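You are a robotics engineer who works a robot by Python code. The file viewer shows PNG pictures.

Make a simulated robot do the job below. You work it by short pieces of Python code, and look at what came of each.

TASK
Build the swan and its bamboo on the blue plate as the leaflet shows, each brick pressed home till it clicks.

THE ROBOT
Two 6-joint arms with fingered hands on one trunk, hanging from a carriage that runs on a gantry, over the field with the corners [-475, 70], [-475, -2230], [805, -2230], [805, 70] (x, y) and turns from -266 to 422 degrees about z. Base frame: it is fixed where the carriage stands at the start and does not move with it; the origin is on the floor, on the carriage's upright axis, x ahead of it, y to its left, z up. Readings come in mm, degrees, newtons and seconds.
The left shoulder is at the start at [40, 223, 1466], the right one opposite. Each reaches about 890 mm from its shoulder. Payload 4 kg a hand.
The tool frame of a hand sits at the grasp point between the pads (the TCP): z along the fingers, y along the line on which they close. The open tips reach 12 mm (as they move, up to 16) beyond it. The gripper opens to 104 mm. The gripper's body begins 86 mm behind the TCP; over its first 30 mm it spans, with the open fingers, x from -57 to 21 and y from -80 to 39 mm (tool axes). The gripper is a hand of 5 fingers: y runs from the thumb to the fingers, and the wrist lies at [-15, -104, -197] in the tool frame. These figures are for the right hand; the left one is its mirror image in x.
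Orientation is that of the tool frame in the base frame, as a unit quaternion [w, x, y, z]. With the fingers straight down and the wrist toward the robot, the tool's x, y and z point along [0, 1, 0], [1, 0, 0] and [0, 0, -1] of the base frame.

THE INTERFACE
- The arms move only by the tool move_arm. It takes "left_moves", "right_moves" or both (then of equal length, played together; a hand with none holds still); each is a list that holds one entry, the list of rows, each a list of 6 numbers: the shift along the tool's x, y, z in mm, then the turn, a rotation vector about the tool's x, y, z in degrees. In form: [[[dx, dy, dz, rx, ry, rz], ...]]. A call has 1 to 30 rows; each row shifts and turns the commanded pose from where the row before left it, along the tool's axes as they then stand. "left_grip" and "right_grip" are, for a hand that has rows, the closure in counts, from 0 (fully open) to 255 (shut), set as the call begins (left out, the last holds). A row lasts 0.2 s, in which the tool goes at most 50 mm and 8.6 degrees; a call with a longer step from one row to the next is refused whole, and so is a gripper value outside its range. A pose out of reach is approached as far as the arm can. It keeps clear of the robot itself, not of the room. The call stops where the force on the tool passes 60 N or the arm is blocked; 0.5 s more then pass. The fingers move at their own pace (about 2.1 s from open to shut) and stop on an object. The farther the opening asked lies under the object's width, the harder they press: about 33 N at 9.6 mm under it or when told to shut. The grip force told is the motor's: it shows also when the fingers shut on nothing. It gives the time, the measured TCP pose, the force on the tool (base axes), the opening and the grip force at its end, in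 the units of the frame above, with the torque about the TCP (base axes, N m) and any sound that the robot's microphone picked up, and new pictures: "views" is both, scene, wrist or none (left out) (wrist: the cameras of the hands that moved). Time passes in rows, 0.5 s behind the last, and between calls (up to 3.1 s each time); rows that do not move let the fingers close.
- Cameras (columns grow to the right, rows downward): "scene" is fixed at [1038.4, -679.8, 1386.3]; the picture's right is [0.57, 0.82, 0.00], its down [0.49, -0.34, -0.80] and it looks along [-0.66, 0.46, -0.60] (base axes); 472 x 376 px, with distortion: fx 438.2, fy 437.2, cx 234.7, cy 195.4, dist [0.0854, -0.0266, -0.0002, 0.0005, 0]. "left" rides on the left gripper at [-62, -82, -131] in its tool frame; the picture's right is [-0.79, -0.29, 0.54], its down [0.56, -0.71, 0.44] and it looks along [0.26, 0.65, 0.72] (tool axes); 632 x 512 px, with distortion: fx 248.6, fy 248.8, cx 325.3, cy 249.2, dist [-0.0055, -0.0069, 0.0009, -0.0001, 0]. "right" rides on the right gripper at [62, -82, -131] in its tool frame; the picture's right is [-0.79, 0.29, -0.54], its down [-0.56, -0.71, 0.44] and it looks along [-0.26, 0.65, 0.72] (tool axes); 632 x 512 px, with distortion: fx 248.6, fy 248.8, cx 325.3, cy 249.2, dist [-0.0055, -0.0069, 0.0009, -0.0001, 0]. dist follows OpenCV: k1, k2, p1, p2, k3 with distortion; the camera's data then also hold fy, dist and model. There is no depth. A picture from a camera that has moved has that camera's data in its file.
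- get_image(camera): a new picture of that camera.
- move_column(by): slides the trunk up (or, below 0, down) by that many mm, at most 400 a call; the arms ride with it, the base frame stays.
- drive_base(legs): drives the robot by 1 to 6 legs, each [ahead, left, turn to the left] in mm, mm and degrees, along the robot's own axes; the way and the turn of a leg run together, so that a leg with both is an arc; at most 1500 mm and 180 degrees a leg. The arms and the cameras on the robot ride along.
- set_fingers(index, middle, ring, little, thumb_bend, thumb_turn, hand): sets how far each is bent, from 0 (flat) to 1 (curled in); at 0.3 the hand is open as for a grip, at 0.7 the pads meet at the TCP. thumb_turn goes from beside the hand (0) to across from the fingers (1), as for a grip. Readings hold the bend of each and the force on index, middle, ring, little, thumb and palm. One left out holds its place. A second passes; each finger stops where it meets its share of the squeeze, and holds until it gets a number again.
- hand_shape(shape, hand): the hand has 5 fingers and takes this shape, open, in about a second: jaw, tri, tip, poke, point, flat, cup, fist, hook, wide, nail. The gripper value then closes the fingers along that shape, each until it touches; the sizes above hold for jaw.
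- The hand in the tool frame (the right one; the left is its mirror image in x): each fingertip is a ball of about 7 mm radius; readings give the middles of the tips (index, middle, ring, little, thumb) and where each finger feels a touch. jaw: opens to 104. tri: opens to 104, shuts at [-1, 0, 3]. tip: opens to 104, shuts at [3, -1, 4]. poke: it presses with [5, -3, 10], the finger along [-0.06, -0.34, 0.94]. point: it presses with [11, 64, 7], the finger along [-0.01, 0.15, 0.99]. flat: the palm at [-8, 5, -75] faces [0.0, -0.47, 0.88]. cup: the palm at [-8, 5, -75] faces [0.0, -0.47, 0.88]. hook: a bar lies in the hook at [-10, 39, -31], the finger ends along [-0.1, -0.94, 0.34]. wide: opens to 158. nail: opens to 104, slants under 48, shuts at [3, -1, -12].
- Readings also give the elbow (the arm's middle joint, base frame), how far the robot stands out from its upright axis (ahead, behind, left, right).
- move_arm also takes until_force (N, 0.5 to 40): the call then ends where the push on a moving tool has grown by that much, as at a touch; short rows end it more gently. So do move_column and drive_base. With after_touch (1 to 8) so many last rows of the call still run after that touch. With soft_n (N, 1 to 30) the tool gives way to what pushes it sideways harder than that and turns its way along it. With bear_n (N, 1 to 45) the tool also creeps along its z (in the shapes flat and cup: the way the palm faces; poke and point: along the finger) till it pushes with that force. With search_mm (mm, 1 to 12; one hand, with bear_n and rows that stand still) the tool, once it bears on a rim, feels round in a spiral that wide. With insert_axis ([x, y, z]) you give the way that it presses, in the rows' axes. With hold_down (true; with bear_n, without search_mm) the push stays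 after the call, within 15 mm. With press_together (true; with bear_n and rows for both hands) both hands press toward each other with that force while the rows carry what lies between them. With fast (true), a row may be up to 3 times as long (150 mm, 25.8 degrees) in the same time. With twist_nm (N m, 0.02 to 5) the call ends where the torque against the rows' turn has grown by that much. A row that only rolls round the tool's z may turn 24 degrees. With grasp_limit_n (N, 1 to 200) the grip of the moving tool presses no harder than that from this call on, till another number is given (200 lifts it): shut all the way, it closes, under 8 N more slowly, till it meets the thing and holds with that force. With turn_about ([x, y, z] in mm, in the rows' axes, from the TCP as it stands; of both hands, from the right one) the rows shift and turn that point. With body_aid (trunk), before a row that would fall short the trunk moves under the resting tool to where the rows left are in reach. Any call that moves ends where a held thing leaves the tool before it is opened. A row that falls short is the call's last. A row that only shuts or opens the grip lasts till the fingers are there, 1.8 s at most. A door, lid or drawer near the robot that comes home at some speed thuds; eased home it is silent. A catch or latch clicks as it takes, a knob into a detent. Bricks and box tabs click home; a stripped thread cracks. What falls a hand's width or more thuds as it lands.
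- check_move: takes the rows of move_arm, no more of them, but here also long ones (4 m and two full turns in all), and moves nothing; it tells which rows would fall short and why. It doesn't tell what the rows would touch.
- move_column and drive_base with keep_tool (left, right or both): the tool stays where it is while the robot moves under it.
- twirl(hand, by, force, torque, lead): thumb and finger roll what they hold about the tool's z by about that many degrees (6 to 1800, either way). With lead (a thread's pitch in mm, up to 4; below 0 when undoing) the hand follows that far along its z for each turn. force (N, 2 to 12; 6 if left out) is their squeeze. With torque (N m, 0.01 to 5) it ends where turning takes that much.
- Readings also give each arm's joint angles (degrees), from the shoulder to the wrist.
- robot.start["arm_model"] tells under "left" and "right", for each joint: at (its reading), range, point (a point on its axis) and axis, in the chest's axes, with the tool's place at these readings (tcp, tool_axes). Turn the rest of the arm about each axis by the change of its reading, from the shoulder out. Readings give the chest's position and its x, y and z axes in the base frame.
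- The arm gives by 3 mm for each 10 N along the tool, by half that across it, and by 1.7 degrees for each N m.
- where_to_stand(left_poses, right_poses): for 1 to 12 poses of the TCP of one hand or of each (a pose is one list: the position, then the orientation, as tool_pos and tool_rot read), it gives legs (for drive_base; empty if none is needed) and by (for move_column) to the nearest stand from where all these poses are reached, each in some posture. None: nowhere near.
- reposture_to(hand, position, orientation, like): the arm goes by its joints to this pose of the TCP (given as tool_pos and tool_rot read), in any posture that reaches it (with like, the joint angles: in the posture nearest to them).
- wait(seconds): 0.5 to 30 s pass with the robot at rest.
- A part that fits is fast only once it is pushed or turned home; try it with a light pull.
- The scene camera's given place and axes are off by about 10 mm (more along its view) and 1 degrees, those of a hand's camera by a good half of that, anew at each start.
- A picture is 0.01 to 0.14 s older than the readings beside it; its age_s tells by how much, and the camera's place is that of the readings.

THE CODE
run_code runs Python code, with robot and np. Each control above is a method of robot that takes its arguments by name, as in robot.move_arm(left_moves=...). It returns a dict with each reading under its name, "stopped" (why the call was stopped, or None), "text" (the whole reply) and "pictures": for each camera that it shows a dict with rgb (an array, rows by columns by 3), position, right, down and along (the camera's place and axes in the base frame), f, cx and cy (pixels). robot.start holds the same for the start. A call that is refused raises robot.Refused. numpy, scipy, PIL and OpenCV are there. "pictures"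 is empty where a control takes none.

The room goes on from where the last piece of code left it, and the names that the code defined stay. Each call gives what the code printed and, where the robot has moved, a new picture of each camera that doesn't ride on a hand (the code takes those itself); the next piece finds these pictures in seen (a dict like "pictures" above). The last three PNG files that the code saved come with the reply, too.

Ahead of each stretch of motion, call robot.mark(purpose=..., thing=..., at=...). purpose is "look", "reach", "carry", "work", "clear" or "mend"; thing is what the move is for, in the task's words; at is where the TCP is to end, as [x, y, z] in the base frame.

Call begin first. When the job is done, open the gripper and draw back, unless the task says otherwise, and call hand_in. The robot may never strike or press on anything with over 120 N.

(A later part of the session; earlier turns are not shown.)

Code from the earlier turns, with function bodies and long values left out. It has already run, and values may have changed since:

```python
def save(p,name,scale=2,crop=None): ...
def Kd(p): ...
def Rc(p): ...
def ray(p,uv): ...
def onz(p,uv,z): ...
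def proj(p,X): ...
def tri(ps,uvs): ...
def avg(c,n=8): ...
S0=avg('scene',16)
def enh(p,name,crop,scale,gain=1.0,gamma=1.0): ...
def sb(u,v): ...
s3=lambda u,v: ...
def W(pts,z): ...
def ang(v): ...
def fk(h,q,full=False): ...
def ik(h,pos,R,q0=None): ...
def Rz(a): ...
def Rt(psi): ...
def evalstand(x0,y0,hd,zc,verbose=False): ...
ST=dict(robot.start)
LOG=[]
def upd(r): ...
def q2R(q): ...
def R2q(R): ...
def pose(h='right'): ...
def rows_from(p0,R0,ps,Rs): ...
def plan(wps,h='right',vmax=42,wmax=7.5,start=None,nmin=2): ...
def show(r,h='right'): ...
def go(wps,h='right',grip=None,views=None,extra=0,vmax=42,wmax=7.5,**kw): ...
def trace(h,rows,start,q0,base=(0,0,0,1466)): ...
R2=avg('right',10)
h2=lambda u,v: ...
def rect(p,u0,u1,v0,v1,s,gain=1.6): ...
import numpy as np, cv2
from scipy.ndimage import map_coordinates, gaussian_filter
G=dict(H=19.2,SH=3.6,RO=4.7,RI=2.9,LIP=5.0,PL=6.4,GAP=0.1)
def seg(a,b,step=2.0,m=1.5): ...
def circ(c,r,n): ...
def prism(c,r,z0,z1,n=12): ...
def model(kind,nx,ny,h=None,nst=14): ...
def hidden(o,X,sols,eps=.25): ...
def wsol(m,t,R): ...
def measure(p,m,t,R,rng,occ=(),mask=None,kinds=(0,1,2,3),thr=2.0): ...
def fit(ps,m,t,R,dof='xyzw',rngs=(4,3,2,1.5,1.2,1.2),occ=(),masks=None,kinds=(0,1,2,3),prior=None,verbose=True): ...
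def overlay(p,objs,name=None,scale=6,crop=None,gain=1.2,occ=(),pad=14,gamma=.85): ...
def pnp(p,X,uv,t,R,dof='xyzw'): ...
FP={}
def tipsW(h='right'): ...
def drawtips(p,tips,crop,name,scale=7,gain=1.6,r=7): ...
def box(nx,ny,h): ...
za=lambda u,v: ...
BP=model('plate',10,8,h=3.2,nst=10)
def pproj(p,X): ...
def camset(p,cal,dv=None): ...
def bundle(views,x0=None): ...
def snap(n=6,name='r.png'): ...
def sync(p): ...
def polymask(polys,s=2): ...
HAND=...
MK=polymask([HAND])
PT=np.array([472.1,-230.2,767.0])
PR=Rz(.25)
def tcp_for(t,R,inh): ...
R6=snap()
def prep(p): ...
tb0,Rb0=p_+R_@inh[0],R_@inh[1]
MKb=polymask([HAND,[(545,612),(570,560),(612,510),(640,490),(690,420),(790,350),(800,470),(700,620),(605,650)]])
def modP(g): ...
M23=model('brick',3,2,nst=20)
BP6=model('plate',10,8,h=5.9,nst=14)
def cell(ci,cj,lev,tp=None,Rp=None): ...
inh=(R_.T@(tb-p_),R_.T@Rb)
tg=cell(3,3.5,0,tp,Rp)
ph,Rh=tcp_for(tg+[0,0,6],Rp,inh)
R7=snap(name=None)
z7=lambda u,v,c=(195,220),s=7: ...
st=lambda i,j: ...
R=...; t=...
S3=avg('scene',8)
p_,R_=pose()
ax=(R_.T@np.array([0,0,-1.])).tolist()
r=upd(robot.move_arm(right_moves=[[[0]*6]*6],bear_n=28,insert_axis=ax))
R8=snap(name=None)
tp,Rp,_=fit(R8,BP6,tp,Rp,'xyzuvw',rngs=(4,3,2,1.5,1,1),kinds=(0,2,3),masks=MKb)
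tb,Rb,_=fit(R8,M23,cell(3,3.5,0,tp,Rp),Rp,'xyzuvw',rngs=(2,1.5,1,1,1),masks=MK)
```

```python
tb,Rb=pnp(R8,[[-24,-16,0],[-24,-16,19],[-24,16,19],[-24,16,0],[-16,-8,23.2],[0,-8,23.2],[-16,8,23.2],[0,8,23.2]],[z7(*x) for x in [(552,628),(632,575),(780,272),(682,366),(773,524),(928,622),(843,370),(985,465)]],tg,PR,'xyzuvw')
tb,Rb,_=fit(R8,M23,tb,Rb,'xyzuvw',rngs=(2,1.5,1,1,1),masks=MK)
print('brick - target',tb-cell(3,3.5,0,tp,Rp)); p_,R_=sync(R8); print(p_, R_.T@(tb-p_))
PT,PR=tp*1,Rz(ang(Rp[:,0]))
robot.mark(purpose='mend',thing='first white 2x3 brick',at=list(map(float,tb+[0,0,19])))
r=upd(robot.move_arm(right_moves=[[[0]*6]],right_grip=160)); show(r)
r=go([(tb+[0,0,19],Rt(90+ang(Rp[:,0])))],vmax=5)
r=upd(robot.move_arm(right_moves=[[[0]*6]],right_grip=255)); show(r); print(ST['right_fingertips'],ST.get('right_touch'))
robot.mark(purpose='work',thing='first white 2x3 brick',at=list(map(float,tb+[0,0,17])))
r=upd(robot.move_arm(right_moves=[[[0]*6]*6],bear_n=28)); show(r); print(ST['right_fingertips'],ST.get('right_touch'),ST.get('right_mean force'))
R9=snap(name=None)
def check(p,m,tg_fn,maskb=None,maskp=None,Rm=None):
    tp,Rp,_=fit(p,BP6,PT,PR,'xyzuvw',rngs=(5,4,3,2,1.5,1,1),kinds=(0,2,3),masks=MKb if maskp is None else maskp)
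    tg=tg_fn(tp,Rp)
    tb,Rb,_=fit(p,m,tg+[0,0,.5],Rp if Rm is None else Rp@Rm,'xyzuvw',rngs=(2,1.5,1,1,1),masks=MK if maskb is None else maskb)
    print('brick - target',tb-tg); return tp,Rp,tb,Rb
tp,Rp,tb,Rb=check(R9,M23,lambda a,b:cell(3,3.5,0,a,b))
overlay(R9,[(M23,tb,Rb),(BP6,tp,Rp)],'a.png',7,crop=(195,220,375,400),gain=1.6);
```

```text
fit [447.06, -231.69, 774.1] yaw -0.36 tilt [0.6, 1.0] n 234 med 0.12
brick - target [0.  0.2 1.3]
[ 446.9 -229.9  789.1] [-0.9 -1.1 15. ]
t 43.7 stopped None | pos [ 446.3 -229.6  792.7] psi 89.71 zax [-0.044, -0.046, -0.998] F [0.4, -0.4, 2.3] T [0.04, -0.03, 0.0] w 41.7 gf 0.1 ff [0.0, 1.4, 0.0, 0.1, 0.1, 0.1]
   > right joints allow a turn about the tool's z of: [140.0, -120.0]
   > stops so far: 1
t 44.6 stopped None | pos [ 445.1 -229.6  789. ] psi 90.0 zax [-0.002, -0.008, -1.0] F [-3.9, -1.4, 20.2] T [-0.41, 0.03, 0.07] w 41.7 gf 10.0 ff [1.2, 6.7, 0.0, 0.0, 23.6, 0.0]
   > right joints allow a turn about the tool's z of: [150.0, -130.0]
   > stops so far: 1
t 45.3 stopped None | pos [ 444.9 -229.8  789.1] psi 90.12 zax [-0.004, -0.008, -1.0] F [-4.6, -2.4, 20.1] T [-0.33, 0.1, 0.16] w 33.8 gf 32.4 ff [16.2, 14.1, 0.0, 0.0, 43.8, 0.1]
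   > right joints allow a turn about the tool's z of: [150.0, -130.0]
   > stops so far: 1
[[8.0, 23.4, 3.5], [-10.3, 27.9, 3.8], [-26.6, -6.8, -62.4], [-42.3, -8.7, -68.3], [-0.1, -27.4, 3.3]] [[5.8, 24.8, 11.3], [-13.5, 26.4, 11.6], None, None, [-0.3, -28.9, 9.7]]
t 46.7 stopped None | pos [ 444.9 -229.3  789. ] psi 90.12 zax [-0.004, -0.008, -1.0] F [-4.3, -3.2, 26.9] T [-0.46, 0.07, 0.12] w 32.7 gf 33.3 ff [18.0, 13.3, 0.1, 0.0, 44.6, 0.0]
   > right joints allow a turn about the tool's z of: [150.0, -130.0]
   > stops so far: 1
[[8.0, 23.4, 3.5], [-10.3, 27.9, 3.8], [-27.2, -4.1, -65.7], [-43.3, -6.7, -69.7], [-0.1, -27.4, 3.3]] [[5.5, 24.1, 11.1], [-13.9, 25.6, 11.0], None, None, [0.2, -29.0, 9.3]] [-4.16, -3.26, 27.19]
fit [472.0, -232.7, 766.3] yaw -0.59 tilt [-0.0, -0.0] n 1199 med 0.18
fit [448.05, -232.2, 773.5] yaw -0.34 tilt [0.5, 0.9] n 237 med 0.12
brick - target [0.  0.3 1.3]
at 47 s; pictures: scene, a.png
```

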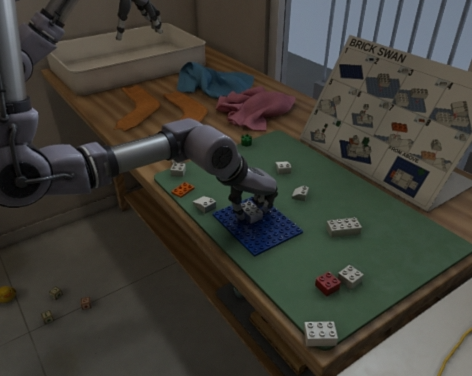

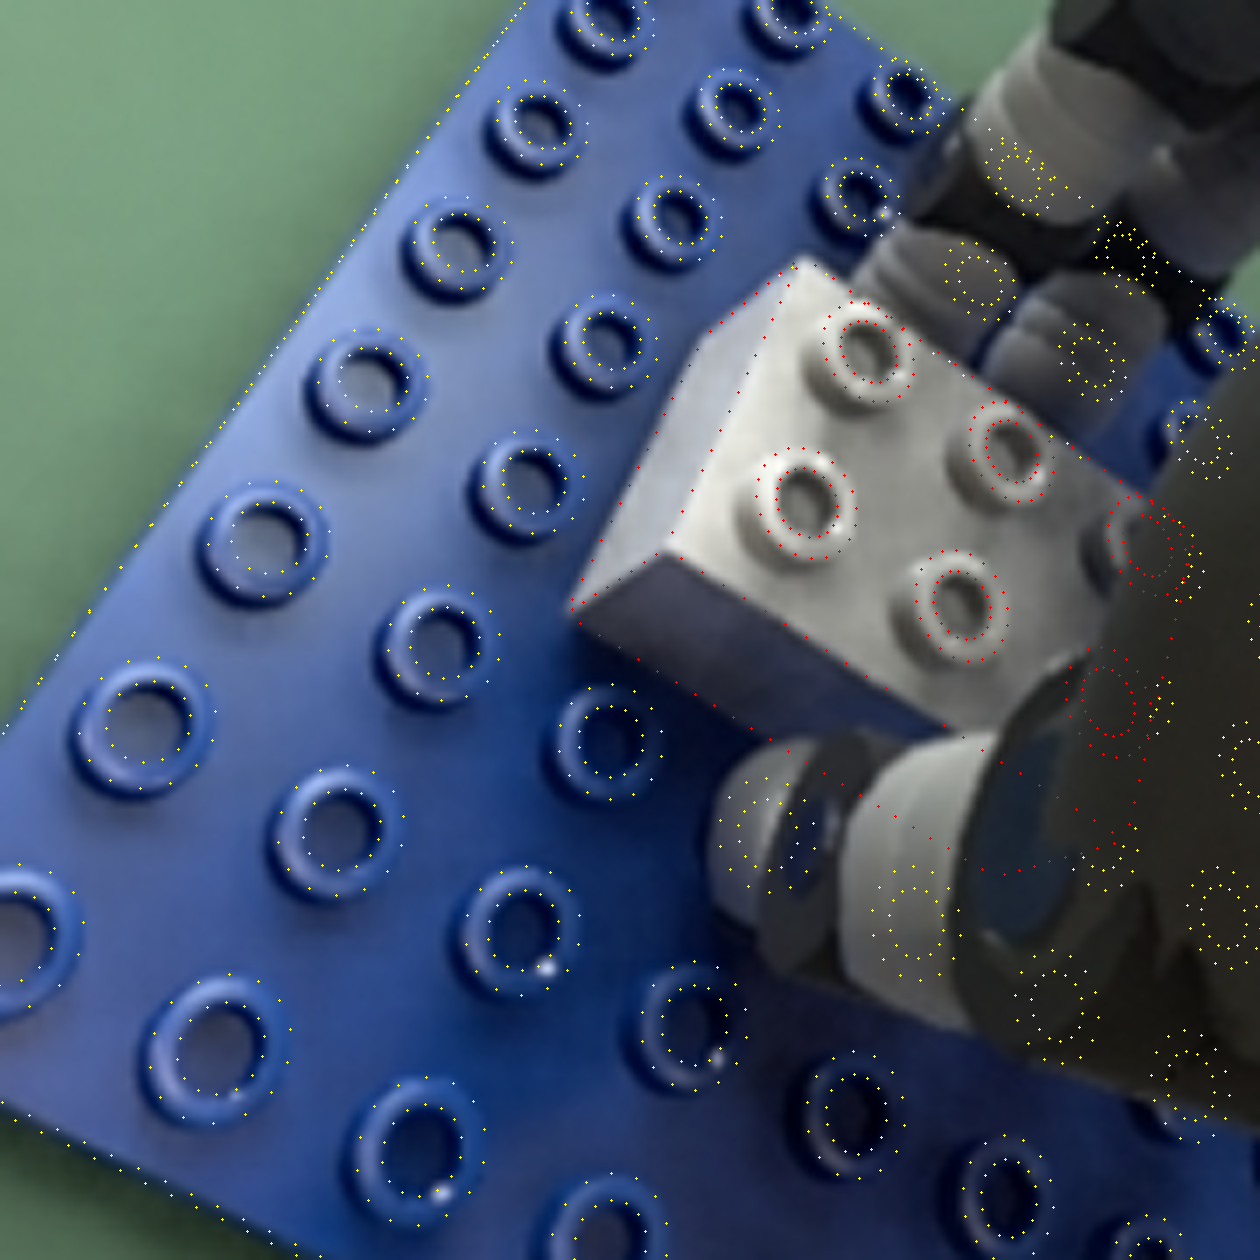

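```python
def cmdpose(F=None):
    """estimated commanded pose: measured pose minus the arm's give"""
    p,R=pose(); F=np.array(ST['right_wrist_force'] if F is None else F,float); T=np.array(ST['right_wrist_torque'],float)
    if np.linalg.norm(F)<2.5: return p,R
    f=R.T@F; return p-R@(f*[.15,.15,.3]),R
def go(wps,h='right',grip=None,views=None,extra=0,vmax=42,wmax=7.5,start=None,pre=0,**kw):
    rows=[[0]*6]*pre+plan(wps,h,vmax,wmax,start=start)+[[0]*6]*extra
    a={h+'_moves':[rows]}
    if grip is not None: a[h+'_grip']=int(grip)
    if views: a['views']=views
    r=upd(robot.move_arm(**a,**kw)); show(r,h); return r
p_,R_=sync(R9); print(p_, R_.T@(tb-p_))
c=cmdpose(ST['right_mean force']); print(c[0])
r=go([(tb+[0,0,19],Rt(90+ang(Rp[:,0])))],vmax=6,start=c,grip=165,extra=1)
R10=snap(name=None); p_,R_=sync(R10)
tp,Rp,tb,Rb=check(R10,M23,lambda a,b:cell(3,3.5,0,a,b)); print(p_, R_.T@(tb-p_))
```

```text
[ 447.4 -231.6  786.6] [-0.7 -0.5 13.1]
[ 448.  -231.1  778.4]
t 48.0 stopped None | pos [ 445.5 -236.7  791.2] psi 89.2 zax [-0.0, -0.006, -1.0] F [-0.6, -0.4, 1.5] T [-0.02, 0.02, 0.0] w 38.2 gf 7.5 ff [3.1, 4.1, 0.0, 0.1, 7.5, 0.0]
   > right joints allow a turn about the tool's z of: [150.0, -130.0]
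   > stops so far: 1
fit [473.54, -231.45, 764.98] yaw -1.78 tilt [-2.7, -0.4] n 630 med 0.22
fit [450.77, -231.03, 769.15] yaw -4.22 tilt [-3.0, 0.6] n 158 med 0.20
brick - target [ 1.5 -0.3 -0.6]
[ 447.6 -236.6  790.4] [-3.1  5.7 21.2]
at 48 s; pictures: scene
```

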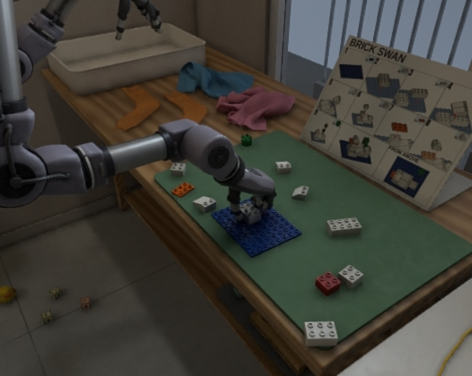

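```python
print(ST['right_fingertips'],ST.get('right_touch'))
enh(R10,'a.png',(160,195,440,490),5,1.7,.85)
for L in LOG[-9:]: print(L['t'],L['right_tool_pos'],L['right_wrist_force'],L['right_joint angles'],L['chest position'])
```

```text
[[8.3, 25.8, 4.2], [-10.3, 27.9, 3.8], [-26.9, -6.7, -56.5], [-42.5, -10.4, -63.7], [-0.1, -27.4, 3.3]] [[11.7, 26.4, 11.6], [-13.8, 26.9, 11.8], None, None, [-0.8, -29.1, 10.9]]
22.3 [445.2, -230.4, 801.4] [-0.1, 0.0, 0.2] [-20.0, 8.2, 0.0, 108.4, 6.6, -51.1, 1.9] [139.0, -599.6, 1367.6]
23.1 [447.4, -232.1, 797.2] [1.2, -1.2, -0.5] [-20.8, 8.9, 0.0, 107.7, 7.1, -48.8, 4.0] [139.0, -599.7, 1367.6]
40.0 [446.5, -231.0, 792.1] [0.0, 1.0, 4.2] [-18.4, 9.3, 0.0, 106.5, 9.2, -53.7, 3.9] [139.1, -599.4, 1367.6]
41.3 [446.2, -230.4, 790.1] [-3.6, -5.9, 26.7] [-18.2, 9.2, 0.0, 106.1, 9.2, -53.3, 3.8] [139.3, -599.6, 1367.7]
43.7 [446.3, -229.6, 792.7] [0.4, -0.4, 2.3] [-18.3, 9.2, 0.0, 106.4, 9.1, -53.4, 3.9] [139.2, -599.8, 1367.6]
44.6 [445.1, -229.6, 789.0] [-3.9, -1.4, 20.2] [-19.4, 7.5, 0.0, 105.8, 5.4, -49.8, 3.1] [139.0, -599.2, 1367.8]
45.3 [444.9, -229.8, 789.1] [-4.6, -2.4, 20.1] [-19.4, 7.6, 0.0, 105.9, 5.7, -49.9, 2.9] [139.1, -599.2, 1367.7]
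46.7 [444.9, -229.3, 789.0] [-4.3, -3.2, 26.9] [-19.4, 7.5, 0.0, 105.8, 5.6, -49.9, 2.9] [139.3, -599.2, 1367.7]
48.0 [445.5, -236.7, 791.2] [-0.6, -0.4, 1.5] [-20.3, 7.3, 0.0, 106.6, 4.3, -49.6, 4.3] [139.1, -599.6, 1367.6]
at 48 s; pictures: a.png
```

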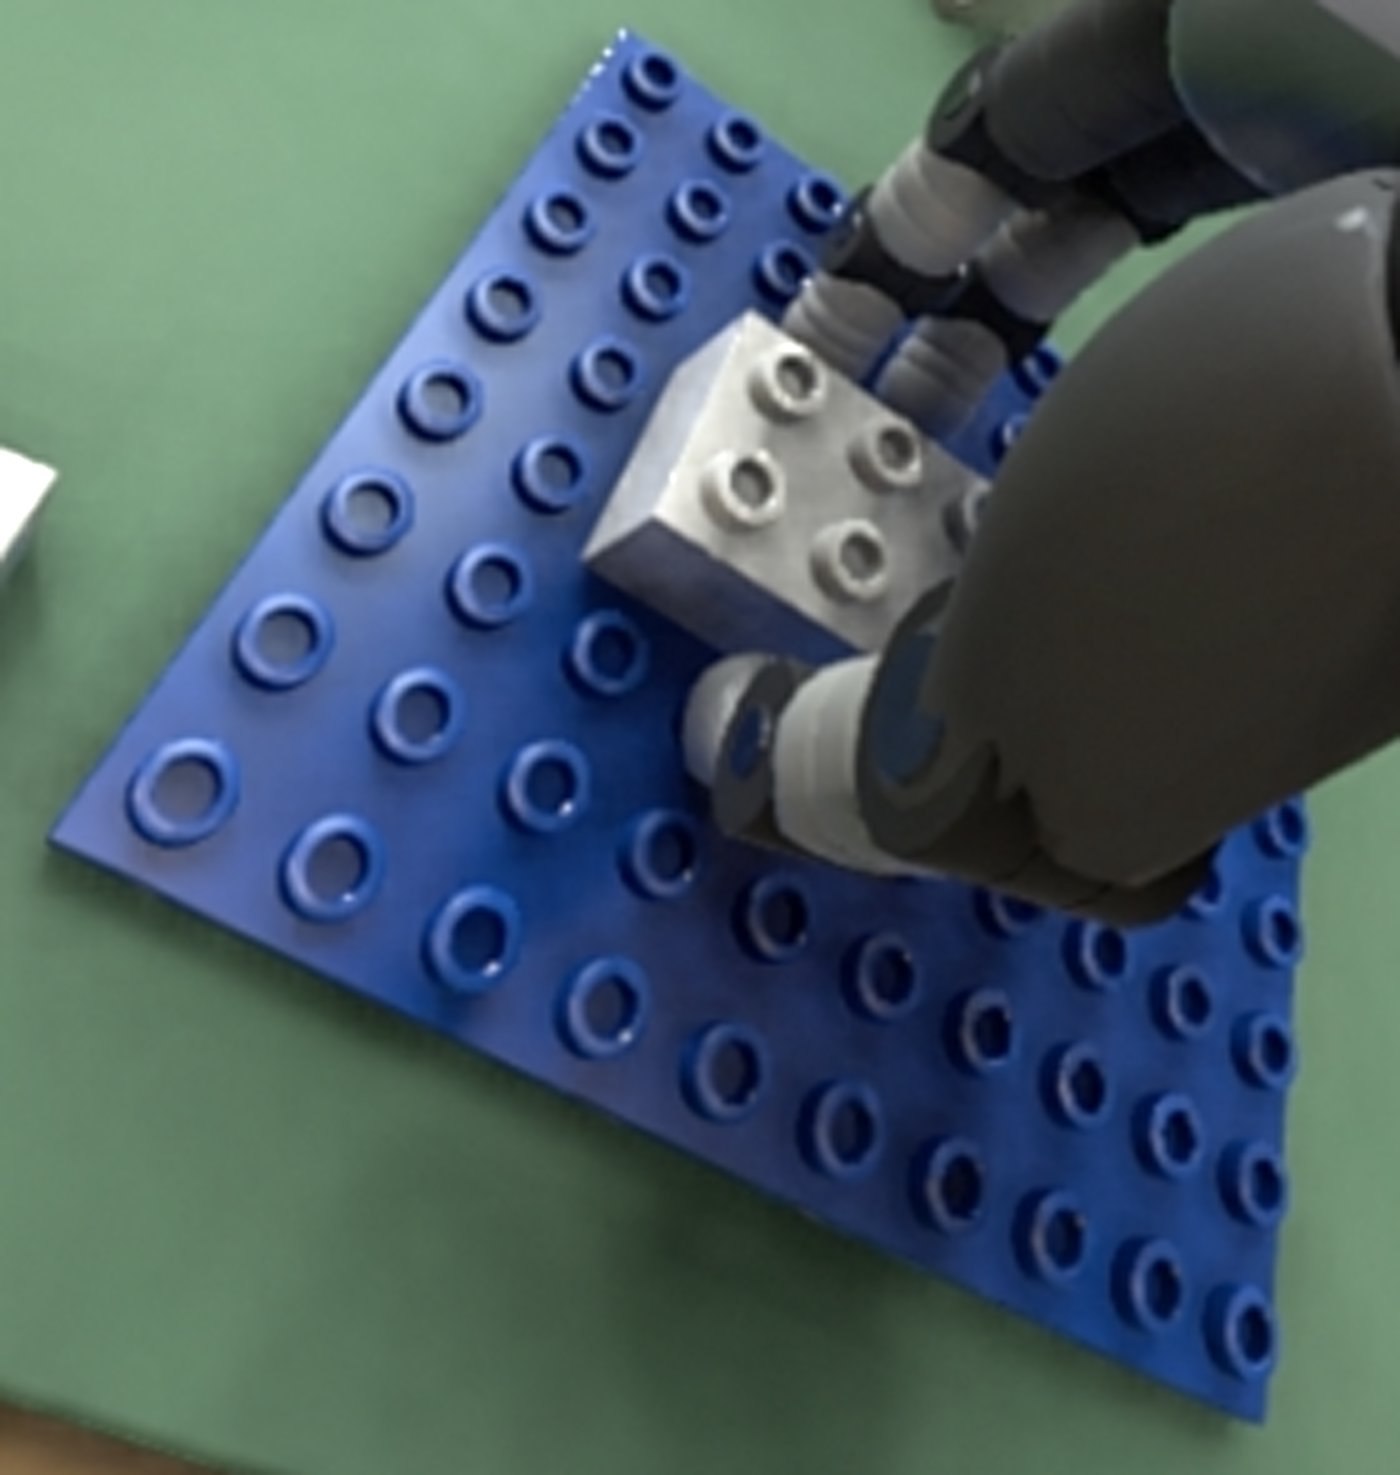

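```python
r=upd(robot.move_arm(right_moves=[[[0]*6,[0]*6,[0,0,-2.5,0,0,0],[0,0,-2.5,0,0,0],[0]*6]],right_grip=138)); show(r); print(ST['right_fingertips'],ST.get('right_touch'))
R10=snap(name=None); p_,R_=sync(R10)
def track_plate(p,mask,t0=None,R0_=None,span=9,verbose=True,occ=()):
    """coarse search on the outline + studs, then fine fit"""
    t0=PT if t0 is None else t0; R0_=PR if R0_ is None else R0_
    g=prep(p); mag=np.sqrt(sum(gaussian_filter(g[c],.8,order=(0,1))**2+gaussian_filter(g[c],.8,order=(1,0))**2 for c in range(3))); mag=np.minimum(mag,8)
    sel=np.isin(BP6['K'],(0,3)); X=BP6['P'][sel]; wt=np.where(BP6['K'][sel]==0,2.,1.)
    uv=pproj(p,X@R0_.T+t0); ok=(uv[:,0]>12)&(uv[:,0]<620)&(uv[:,1]>12)&(uv[:,1]<500)
    ok&=~mask[np.clip(uv[:,1].astype(int),0,511),np.clip(uv[:,0].astype(int),0,631)]; X=X[ok]; wt=wt[ok]
    best=(-1,)
    for dy_ in np.arange(-2,2.1,1):
        Xr=X@(Rz(dy_)@R0_).T+t0
        for dx in np.arange(-span,span+.1,1):
            for dy in np.arange(-span,span+.1,1):
                uv=pproj(p,Xr+[dx,dy,0]); s=(map_coordinates(mag,[uv[:,1],uv[:,0]],order=1)*wt).sum()
                if s>best[0]: best=(s,dx,dy,dy_)
    return fit(p,BP6,t0+[best[1],best[2],0],Rz(best[3])@R0_,'xyzuvw',rngs=(2.4,2,1.5,1.2,1,1),kinds=(0,2,3),masks=mask,occ=occ,prior=[0,0,.3,1,1,0],verbose=verbose)[:2]
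def track(p,m,t0,R0_,mask=None,span=3,zs=(0,),yaws=(0,),dof='xyzuvw',occ=(),prior=None,verbose=True,step=1.):
    g=prep(p); gx=[gaussian_filter(g[c],.7,order=(0,1)) for c in range(3)]; gy=[gaussian_filter(g[c],.7,order=(1,0)) for c in range(3)]
    t0=np.array(t0,float); best=(-1,)
    for w in yaws:
        R=Rz(w)@R0_; X=m['P']@R.T+t0
        ok=~hidden(p['position'],X,wsol(m,t0,R)+list(occ)); uv=pproj(p,X); tt=pproj(p,X+.1*m['T']@R.T)-uv; n=np.c_[-tt[:,1],tt[:,0]]; n/=np.linalg.norm(n,axis=1,keepdims=True)+1e-12
        if mask is not None: ok&=~mask[np.clip(uv[:,1].astype(int),0,511),np.clip(uv[:,0].astype(int),0,631)]
        X=X[ok]; n=n[ok]
        for dz in zs:
          for dx in np.arange(-span,span+.1,step):
            for dy in np.arange(-span,span+.1,step):
                uv=pproj(p,X+[dx,dy,dz]); c=[uv[:,1],uv[:,0]]
                d=np.sqrt(sum((map_coordinates(gx[k],c,order=1)*n[:,0]+map_coordinates(gy[k],c,order=1)*n[:,1])**2 for k in range(3))); s=np.sqrt(np.minimum(d,30)).mean()
                if s>best[0]: best=(s,dx,dy,dz,w)
    return fit(p,m,t0+best[1:4],Rz(best[4])@R0_,dof,rngs=(2,1.5,1.2,1,1,1),masks=mask,occ=occ,prior=prior,verbose=verbose)[:2]
MKw=polymask([HAND,[(585,690),(600,640),(700,630),(700,780),(590,740)],[(540,612),(570,560),(612,490),(640,480),(690,420),(790,350),(800,470),(700,620),(605,650)]])
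tp,Rp=track_plate(R10,MKw)
tb,Rb=track(R10,M23,cell(3,3.5,1.3,tp,Rp),Rp,MK,span=1)
print('brick - target',tb-cell(3,3.5,0,tp,Rp),'tcp',p_,'in hand',R_.T@(tb-p_))
overlay(R10,[(M23,tb,Rb),(BP6,tp,Rp)],'a.png',7,crop=(195,220,375,400),gain=1.6);
```

```text
t 49.7 stopped None | pos [ 446.8 -235.9  795.3] psi 89.2 zax [0.002, -0.006, -1.0] F [0.1, -0.2, 0.4] T [-0.01, 0.01, 0.02] w 47.4 gf 0.1 ff [0.1, 0.0, 0.1, 0.1, 0.0, 0.1]
   > right joints allow a turn about the tool's z of: [140.0, -130.0]
   > stops so far: 1
[[7.9, 31.1, 3.4], [-10.2, 31.6, 4.1], [-25.9, -7.7, -55.7], [-42.2, -10.0, -62.2], [0.0, -32.5, 2.2]] [[11.7, 26.4, 11.6], [-13.8, 26.9, 11.8], None, None, [-0.8, -29.1, 10.9]]
fit [473.24, -236.43, 766.17] yaw -1.83 tilt [-0.1, -0.1] n 1169 med 0.21
fit [449.3, -235.35, 773.25] yaw -1.48 tilt [0.4, 0.9] n 243 med 0.12
brick - target [0.1 0.3 1.2] tcp [ 448.  -235.5  792.9] in hand [-1.2  0.2 19.7]
at 50 s; pictures: scene, a.png
```

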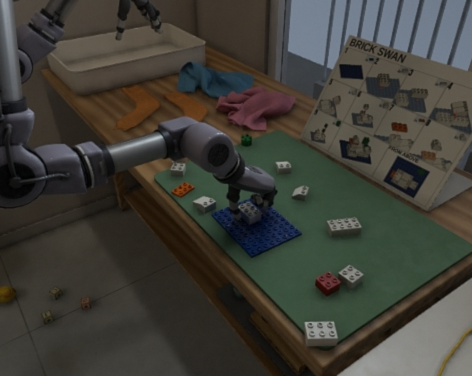

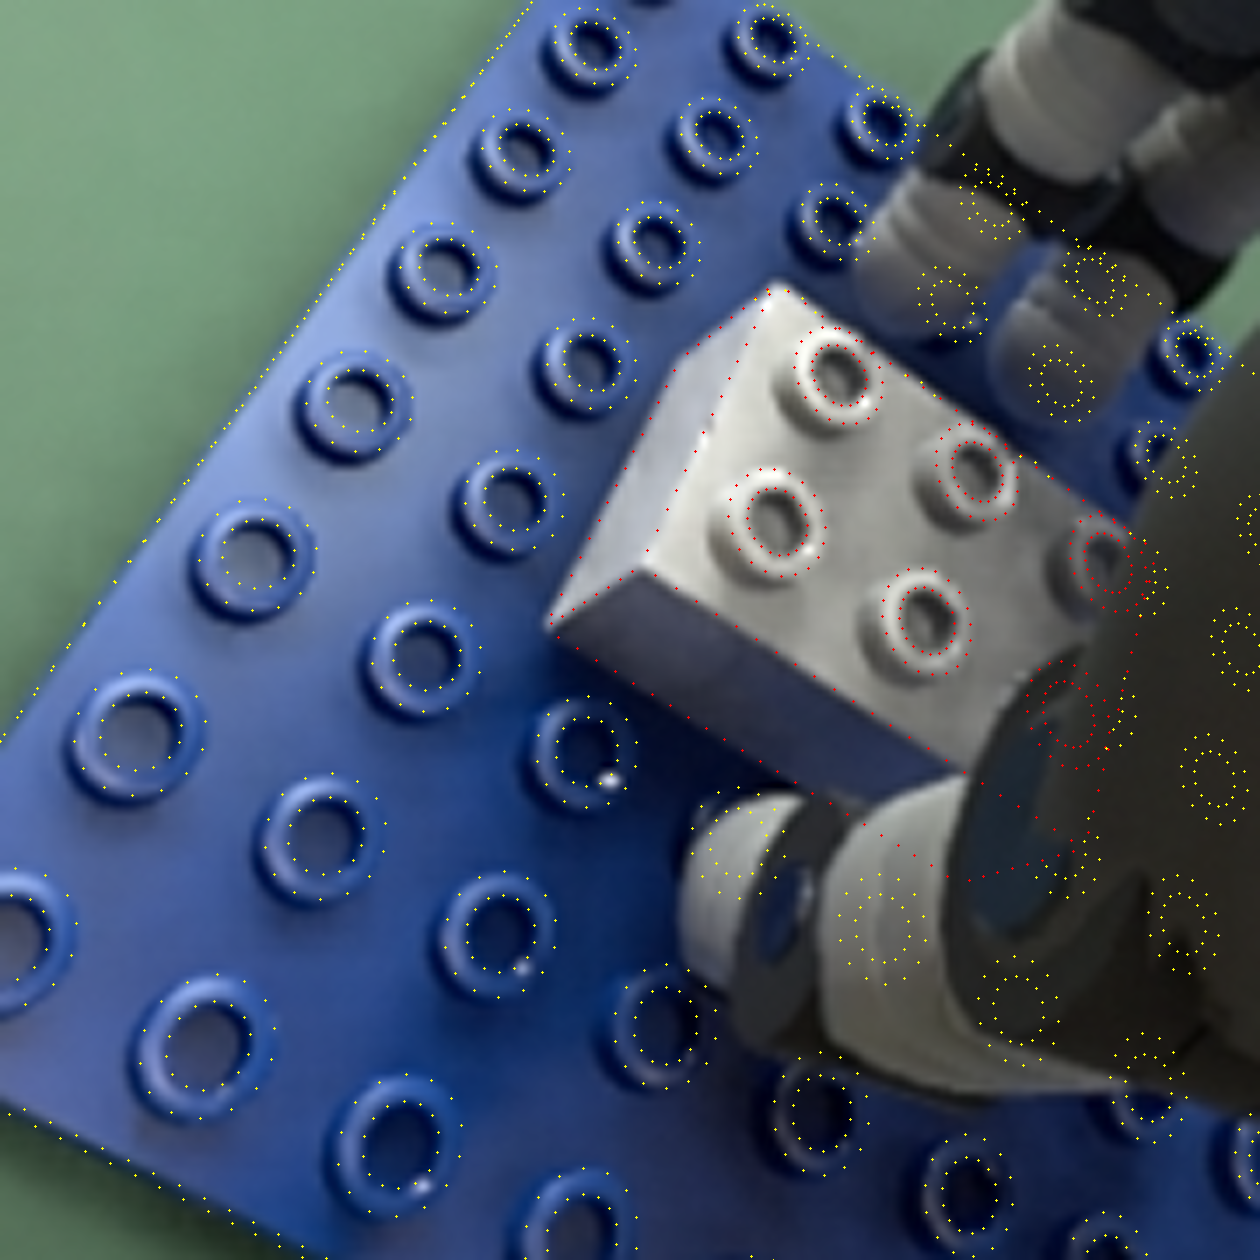

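```python
PT,PR=tp*1,Rz(ang(Rp[:,0]))
def touch(r): print('   tips',r.get('right_fingertips'),'touch',r.get('right_touch'),'meanF',r.get('right_mean force'))
r=upd(robot.move_arm(right_moves=[[[-.5,0,.7,0,0,0]]+[[0]*6]*4],right_grip=255)); show(r); touch(r)
robot.mark(purpose='work',thing='first white 2x3 brick',at=list(map(float,tb+[0,0,17.5])))
r=upd(robot.move_arm(right_moves=[[[0]*6]*7],bear_n=28)); show(r); touch(r)
R11=snap(name=None); p_,R_=sync(R11)
tp,Rp=track_plate(R11,MKb,span=4)
tb,Rb=track(R11,M23,cell(3,3.5,.5,tp,Rp),Rp,MK,span=1)
print('brick - target',tb-cell(3,3.5,0,tp,Rp),'tcp',p_,'in hand',R_.T@(tb-p_))
overlay(R11,[(M23,tb,Rb),(BP6,tp,Rp)],'a.png',7,crop=(195,220,375,400),gain=1.6);
```

```text
t 52.1 stopped None | pos [ 446.6 -235.3  794.4] psi 89.2 zax [-0.0, -0.006, -1.0] F [0.9, 0.8, -0.2] T [-0.03, 0.01, 0.0] w 22.6 gf 32.6 ff [15.8, 15.4, 0.0, 0.0, 31.2, 0.0]
   > right joints allow a turn about the tool's z of: [140.0, -130.0]
   > stops so far: 1
   tips [[6.7, 19.0, 4.3], [-10.2, 18.6, 3.4], [-26.5, -5.1, -65.2], [-42.1, -8.2, -68.6], [0.4, -21.7, 2.3]] touch [[7.4, 15.2, 4.2], [-9.5, 15.7, 5.2], None, None, [0.2, -16.2, 2.6]] meanF [0.01, 0.16, -0.07]
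t 53.7 stopped None | pos [ 447.6 -233.1  791.9] psi 89.2 zax [0.002, -0.006, -1.0] F [-3.2, -6.9, 29.4] T [-0.44, 0.05, 0.0] w 22.1 gf 32.4 ff [15.3, 15.0, 0.0, 0.0, 50.8, 0.0]
   > right joints allow a turn about the tool's z of: [150.0, -130.0]
   > stops so far: 1
   tips [[6.7, 16.9, 3.3], [-10.0, 16.5, 3.4], [-26.9, -5.7, -66.2], [-42.8, -7.0, -69.4], [-0.3, -22.6, 3.2]] touch [[7.1, 13.1, 3.1], [-10.8, 12.5, 2.8], None, None, [0.0, -21.1, 4.8]] meanF [-2.41, -5.8, 22.2]
fit [473.23, -235.76, 767.18] yaw -1.49 tilt [-0.1, -0.1] n 1240 med 0.13
fit [449.19, -235.1, 773.89] yaw -1.54 tilt [0.4, 0.4] n 237 med 0.12
brick - target [-0.   0.   0.8] tcp [ 448.7 -233.3  790.3] in hand [-0.5 -1.7 16.4]
at 54 s; pictures: scene, a.png
```

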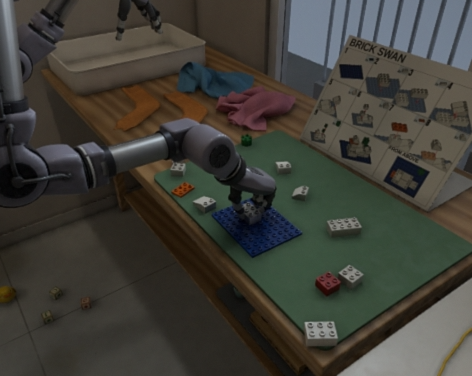

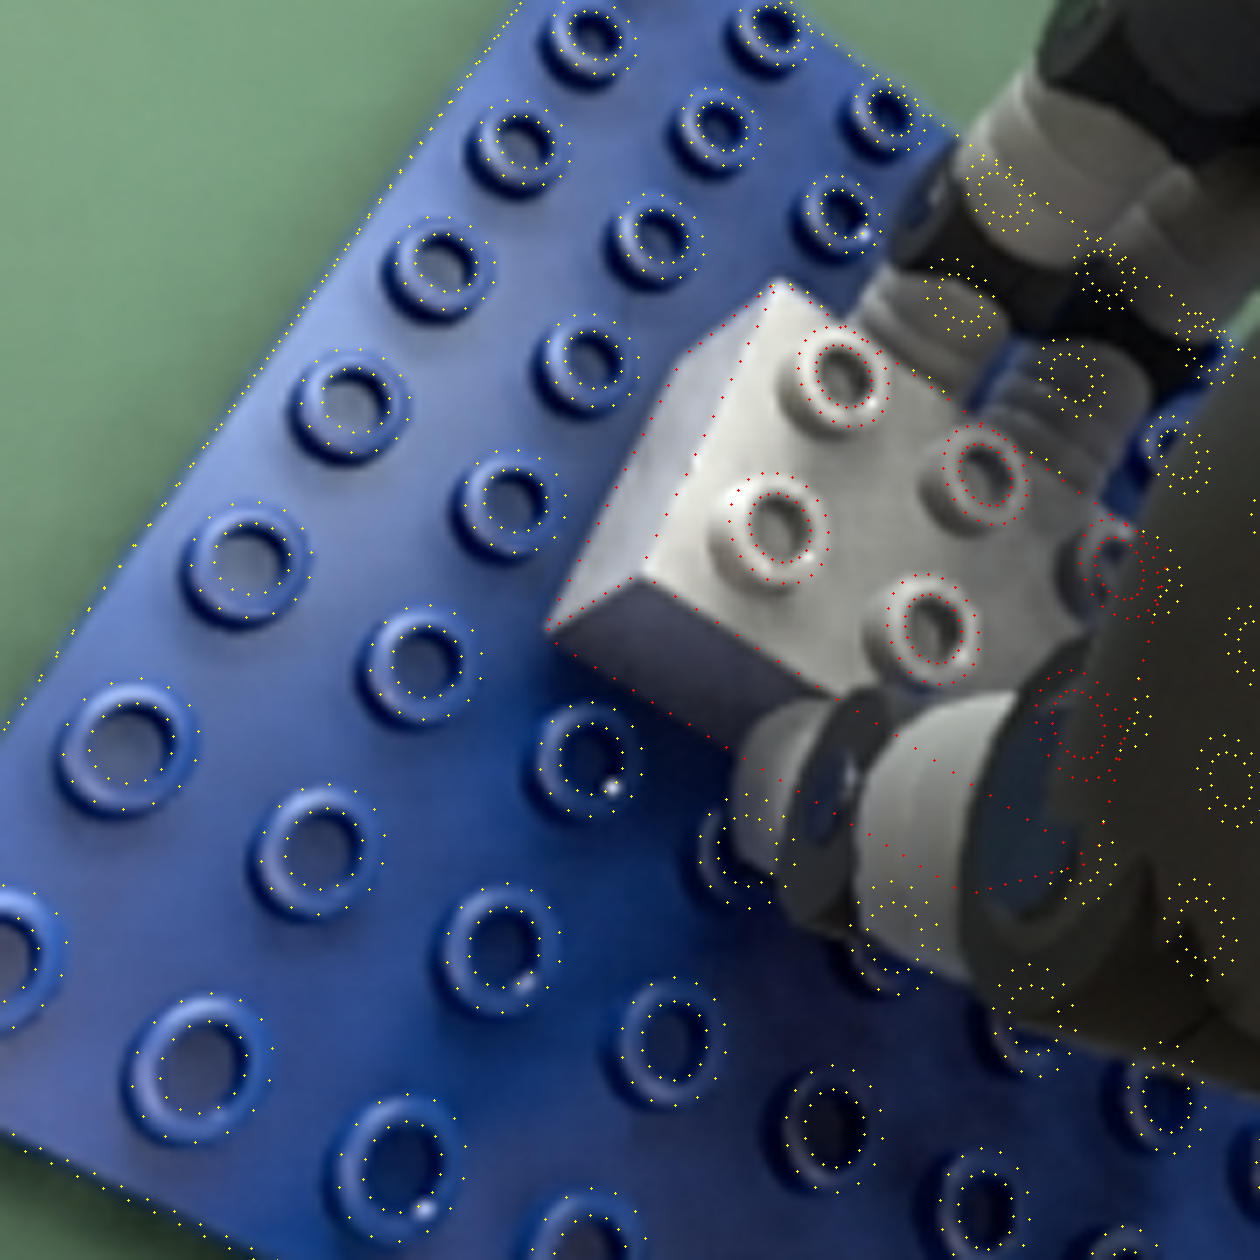

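```python
PT,PR=tp*1,Rz(ang(Rp[:,0]))
robot.mark(purpose='work',thing='first white 2x3 brick',at=list(map(float,tb+[0,0,35])))
r=upd(robot.move_arm(right_moves=[[[0,0,-5,0,0,0],[0,0,-5,0,0,0],[0,0,-10,0,0,0],[0,0,-12,0,0,0],[0]*6]],right_grip=150)); show(r); touch(r)
R12=snap(name=None); p_,R_=sync(R12)
tp,Rp=track_plate(R12,MKw,span=5)
tb,Rb=track(R12,M23,cell(3,3.5,.8,tp,Rp),Rp,MKw&~polymask([[(520,612),(570,560),(612,490),(640,530),(700,560),(690,600),(605,630)]]),span=1)
print('brick - target',tb-cell(3,3.5,0,tp,Rp),'tcp',p_,'in hand',R_.T@(tb-p_))
overlay(R12,[(M23,tb,Rb),(BP6,tp,Rp)],'a.png',7,crop=(195,220,375,400),gain=1.6);
```

```text
t 55.2 stopped None | pos [ 447.1 -235.2  813.1] psi 89.08 zax [0.004, -0.0, -1.0] F [0.5, -0.3, -0.2] T [0.01, -0.04, 0.0] w 44.4 gf 0.1 ff [0.0, 0.0, 0.0, 0.1, 0.1, 0.0]
   > right joints allow a turn about the tool's z of: [140.0, -120.0]
   > stops so far: 1
   tips [[8.9, 28.0, 3.8], [-10.5, 28.0, 3.2], [-25.6, -7.2, -55.9], [-42.2, -9.9, -63.8], [0.1, -30.8, 2.1]] touch None meanF None
fit [471.68, -238.45, 768.09] yaw -0.72 tilt [-0.0, -0.3] n 1209 med 0.17
fit [447.58, -238.36, 775.13] yaw -0.66 tilt [0.4, 0.5] n 209 med 0.12
brick - target [-0.1 -0.2  1.1] tcp [ 447.7 -235.6  812.6] in hand [ 0.2 -2.8 37.4]
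at 55 s; pictures: scene, a.png
```

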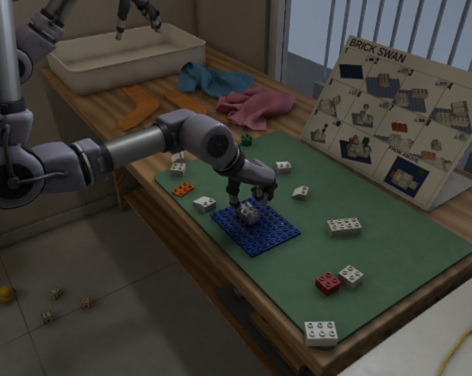

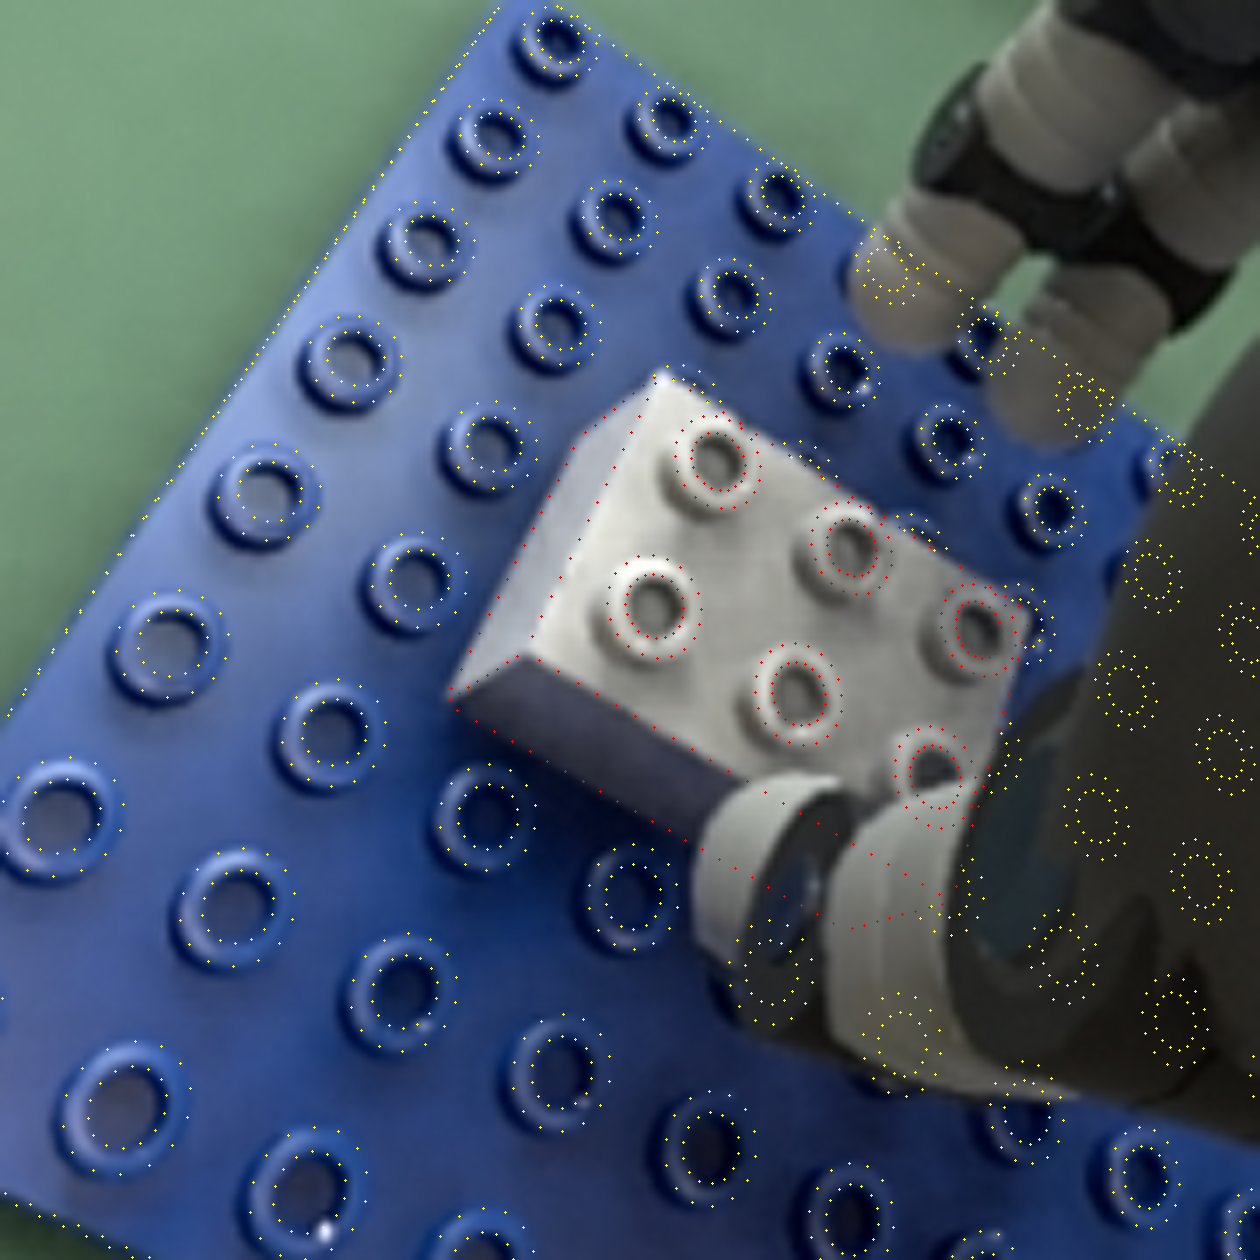

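```python
PT,PR=tp*1,Rz(ang(Rp[:,0]))
r=upd(robot.move_arm(right_moves=[[[0,-1,-1.5,0,0,0],[0,-1.5,-1,0,0,0],[0]*6,[0]*6,[0]*6]],right_grip=255)); show(r); touch(r)
r=upd(robot.move_arm(right_moves=[[[0]*6]*8],bear_n=40)); show(r); touch(r)
R13=snap(name=None); p_,R_=sync(R13)
enh(R13,'a.png',(195,220,375,400),7,1.6,.85)
```

```text
t 56.7 stopped None | pos [ 448.  -237.9  814.7] psi 89.08 zax [0.004, -0.0, -1.0] F [0.2, -0.4, -0.4] T [0.0, -0.01, 0.02] w 17.3 gf 0.0 ff [0.0, 0.0, 0.0, 0.1, 0.0, 0.0]
   > right joints allow a turn about the tool's z of: [140.0, -120.0]
   > stops so far: 1
   tips [[6.8, 12.9, 4.2], [-10.1, 12.2, 2.9], [-26.3, -7.6, -55.7], [-41.9, -9.7, -62.4], [0.7, -18.5, 2.4]] touch None meanF [0.1, 0.28, -0.12]
t 59.1 stopped None | pos [ 446.2 -234.1  810.3] psi 88.97 zax [0.004, 0.006, -1.0] F [-3.4, -10.0, 38.9] T [-0.27, 0.12, 0.02] w 0.0 gf 33.1 ff [0.0, 0.0, 0.0, 0.0, 64.9, 0.1]
   > right joints allow a turn about the tool's z of: [140.0, -130.0]
   > heard: click
   > stops so far: 1
   tips [[4.9, 0.3, 3.9], [-10.5, -5.4, -0.4], [-26.7, -5.6, -64.7], [-42.5, -7.8, -69.4], [-1.2, -4.7, 2.0]] touch [None, None, None, None, [0.7, -5.5, 5.4]] meanF [-2.47, -8.75, 31.17]
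at 59 s; pictures: scene, a.png
```

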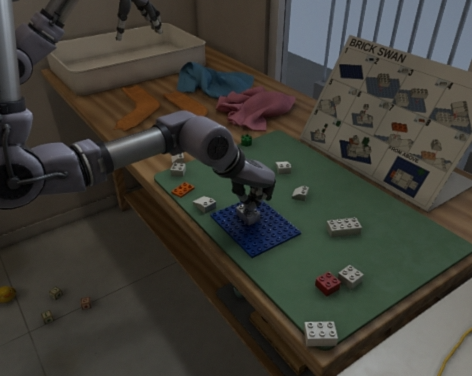

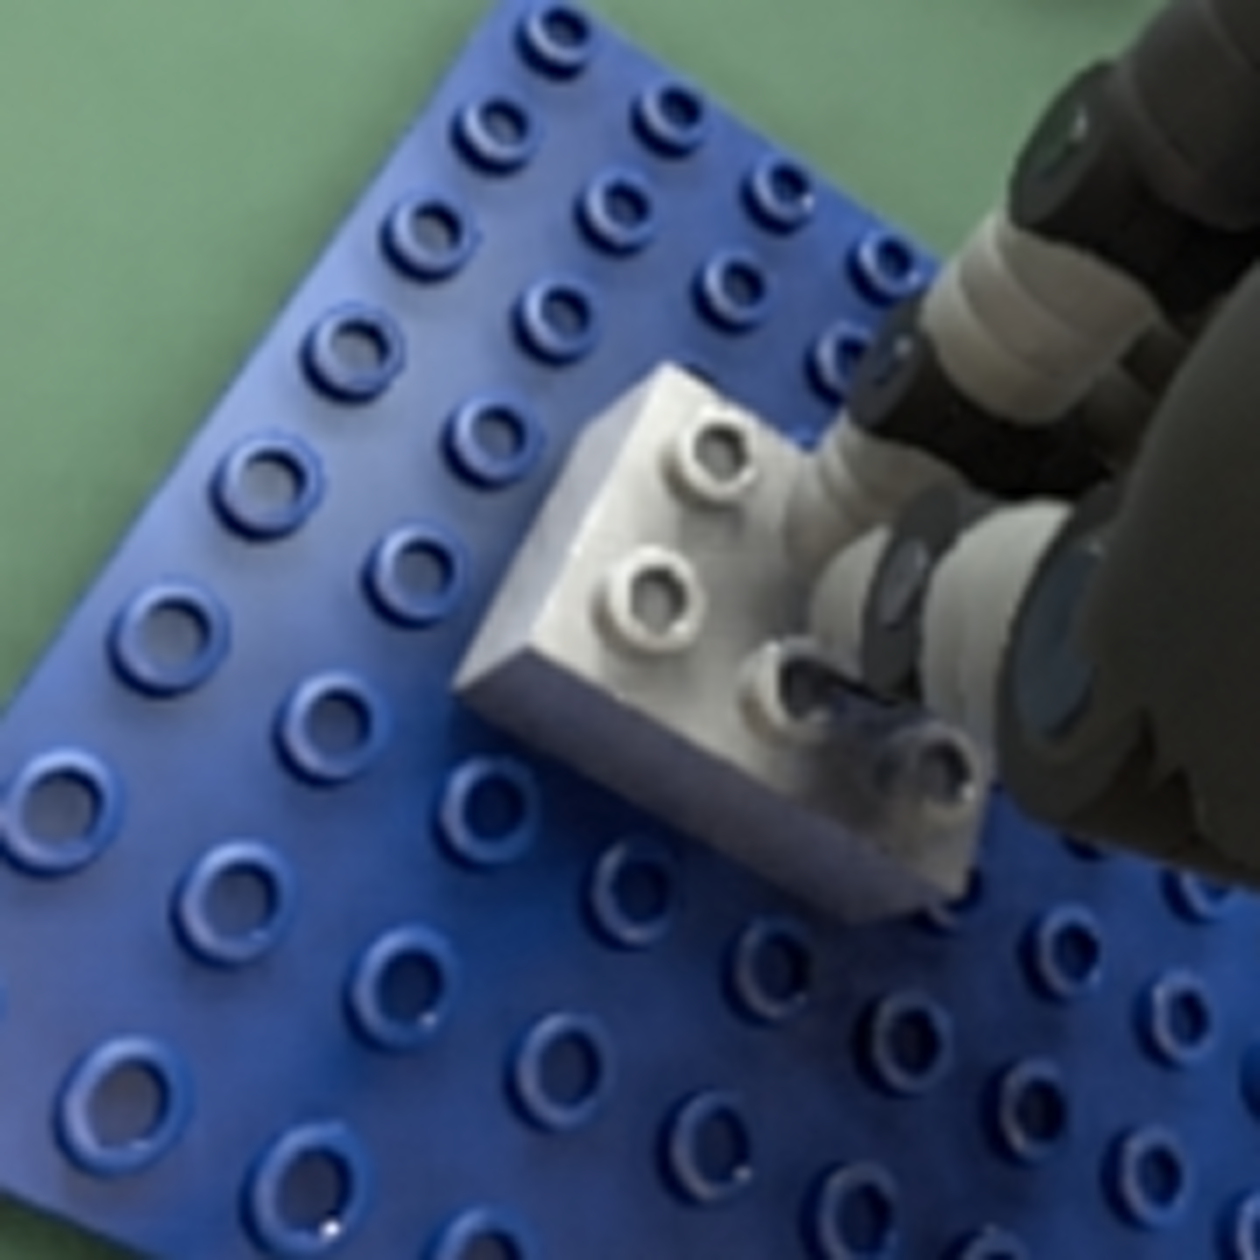

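```python
M24=model('brick',4,2,nst=20); M22=model('brick',2,2,nst=20); MR=model('round',2,2,nst=20)
G['LIP']=4.5; MS3=model('slope',3,2,nst=20); MS2=model('slope',2,2,nst=20); MO=model('plate',3,2,h=6.2,nst=20)
ZM=767.4
SC=dict(S0); SC.pop('gs',None); SC['position']=np.array(S0['position'])+np.array([472.3,-230.2,773.1])-(FP['S0'][0]+[0,0,3.2])
init={'2x3b':(M23,(1025,1260),55),'2x4':(M24,(1165,627),62),'2x2b':(M22,(1205,922),5),'2x2a':(M22,(170,280),53),'orange':(MO,(197,415),108),
      'wing1':(MS3,(330,490),0),'wing2':(MS3,(803,262),-35),'sC':(MS2,(905,425),40),'sA':(MS2,(165,215),66),'red':(M22,(1068,965),0)}
B={}
for k,(m,uv,yaw) in init.items():
    c=onz(SC,sb(*uv),ZM+(19 if k!='orange' else 6))[0]; c[2]=ZM
    print(k,end=' '); B[k]=track(SC,m,c,Rz(yaw),span=7.5,step=1.5,yaws=(-10,-5,0,5,10),dof='xyw')
overlay(SC,[(init[k][0],)+B[k] for k in B],'a.png',6,gain=1.3)
def plane(p,a,b):
    v=ray(p,[a,b]); n=np.cross(v[0],v[1]); return n/np.linalg.norm(n),n@p['position']/np.linalg.norm(n)
n1,d1=plane(SC,s3(1012,1127),s3(1415,852)); n2,d2=plane(R2,h2(793,760),h2(772,1020))
for y in (-350,-200): print('white table edge',np.linalg.solve([n1,n2,[0,1,0]],[d1,d2,y]))
```

```text
2x3b fit [761.48, -319.5, 767.4] yaw 56.73 tilt [0.0, 0.0] n 333 med 0.26
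2x4 fit [599.49, -97.61, 767.4] yaw 65.40 tilt [0.0, 0.0] n 393 med 0.27
2x2b fit [705.99, -191.06, 767.4] yaw 4.27 tilt [0.0, 0.0] n 209 med 0.26
2x2a fit [195.6, -274.78, 767.4] yaw 47.59 tilt [0.0, 0.0] n 254 med 0.27
orange fit [271.67, -304.74, 767.4] yaw 108.13 tilt [0.0, 0.0] n 318 med 0.24
wing1 fit [350.89, -291.67, 767.4] yaw 4.96 tilt [0.0, 0.0] n 212 med 0.25
wing2 fit [334.77, -42.6, 767.4] yaw -29.43 tilt [0.0, 0.0] n 203 med 0.24
sC fit [450.99, -83.91, 767.4] yaw 51.97 tilt [0.0, 0.0] n 151 med 0.27
sA fit [143.7, -248.0, 767.4] yaw 66.34 tilt [0.0, 0.0] n 184 med 0.13
red fit [690.97, -233.03, 767.4] yaw -1.16 tilt [0.0, 0.0] n 264 med 0.25
white table edge [ 822.3 -350.   756.6]
white table edge [ 822.9 -200.   749.6]
at 59 s; pictures: a.png
```

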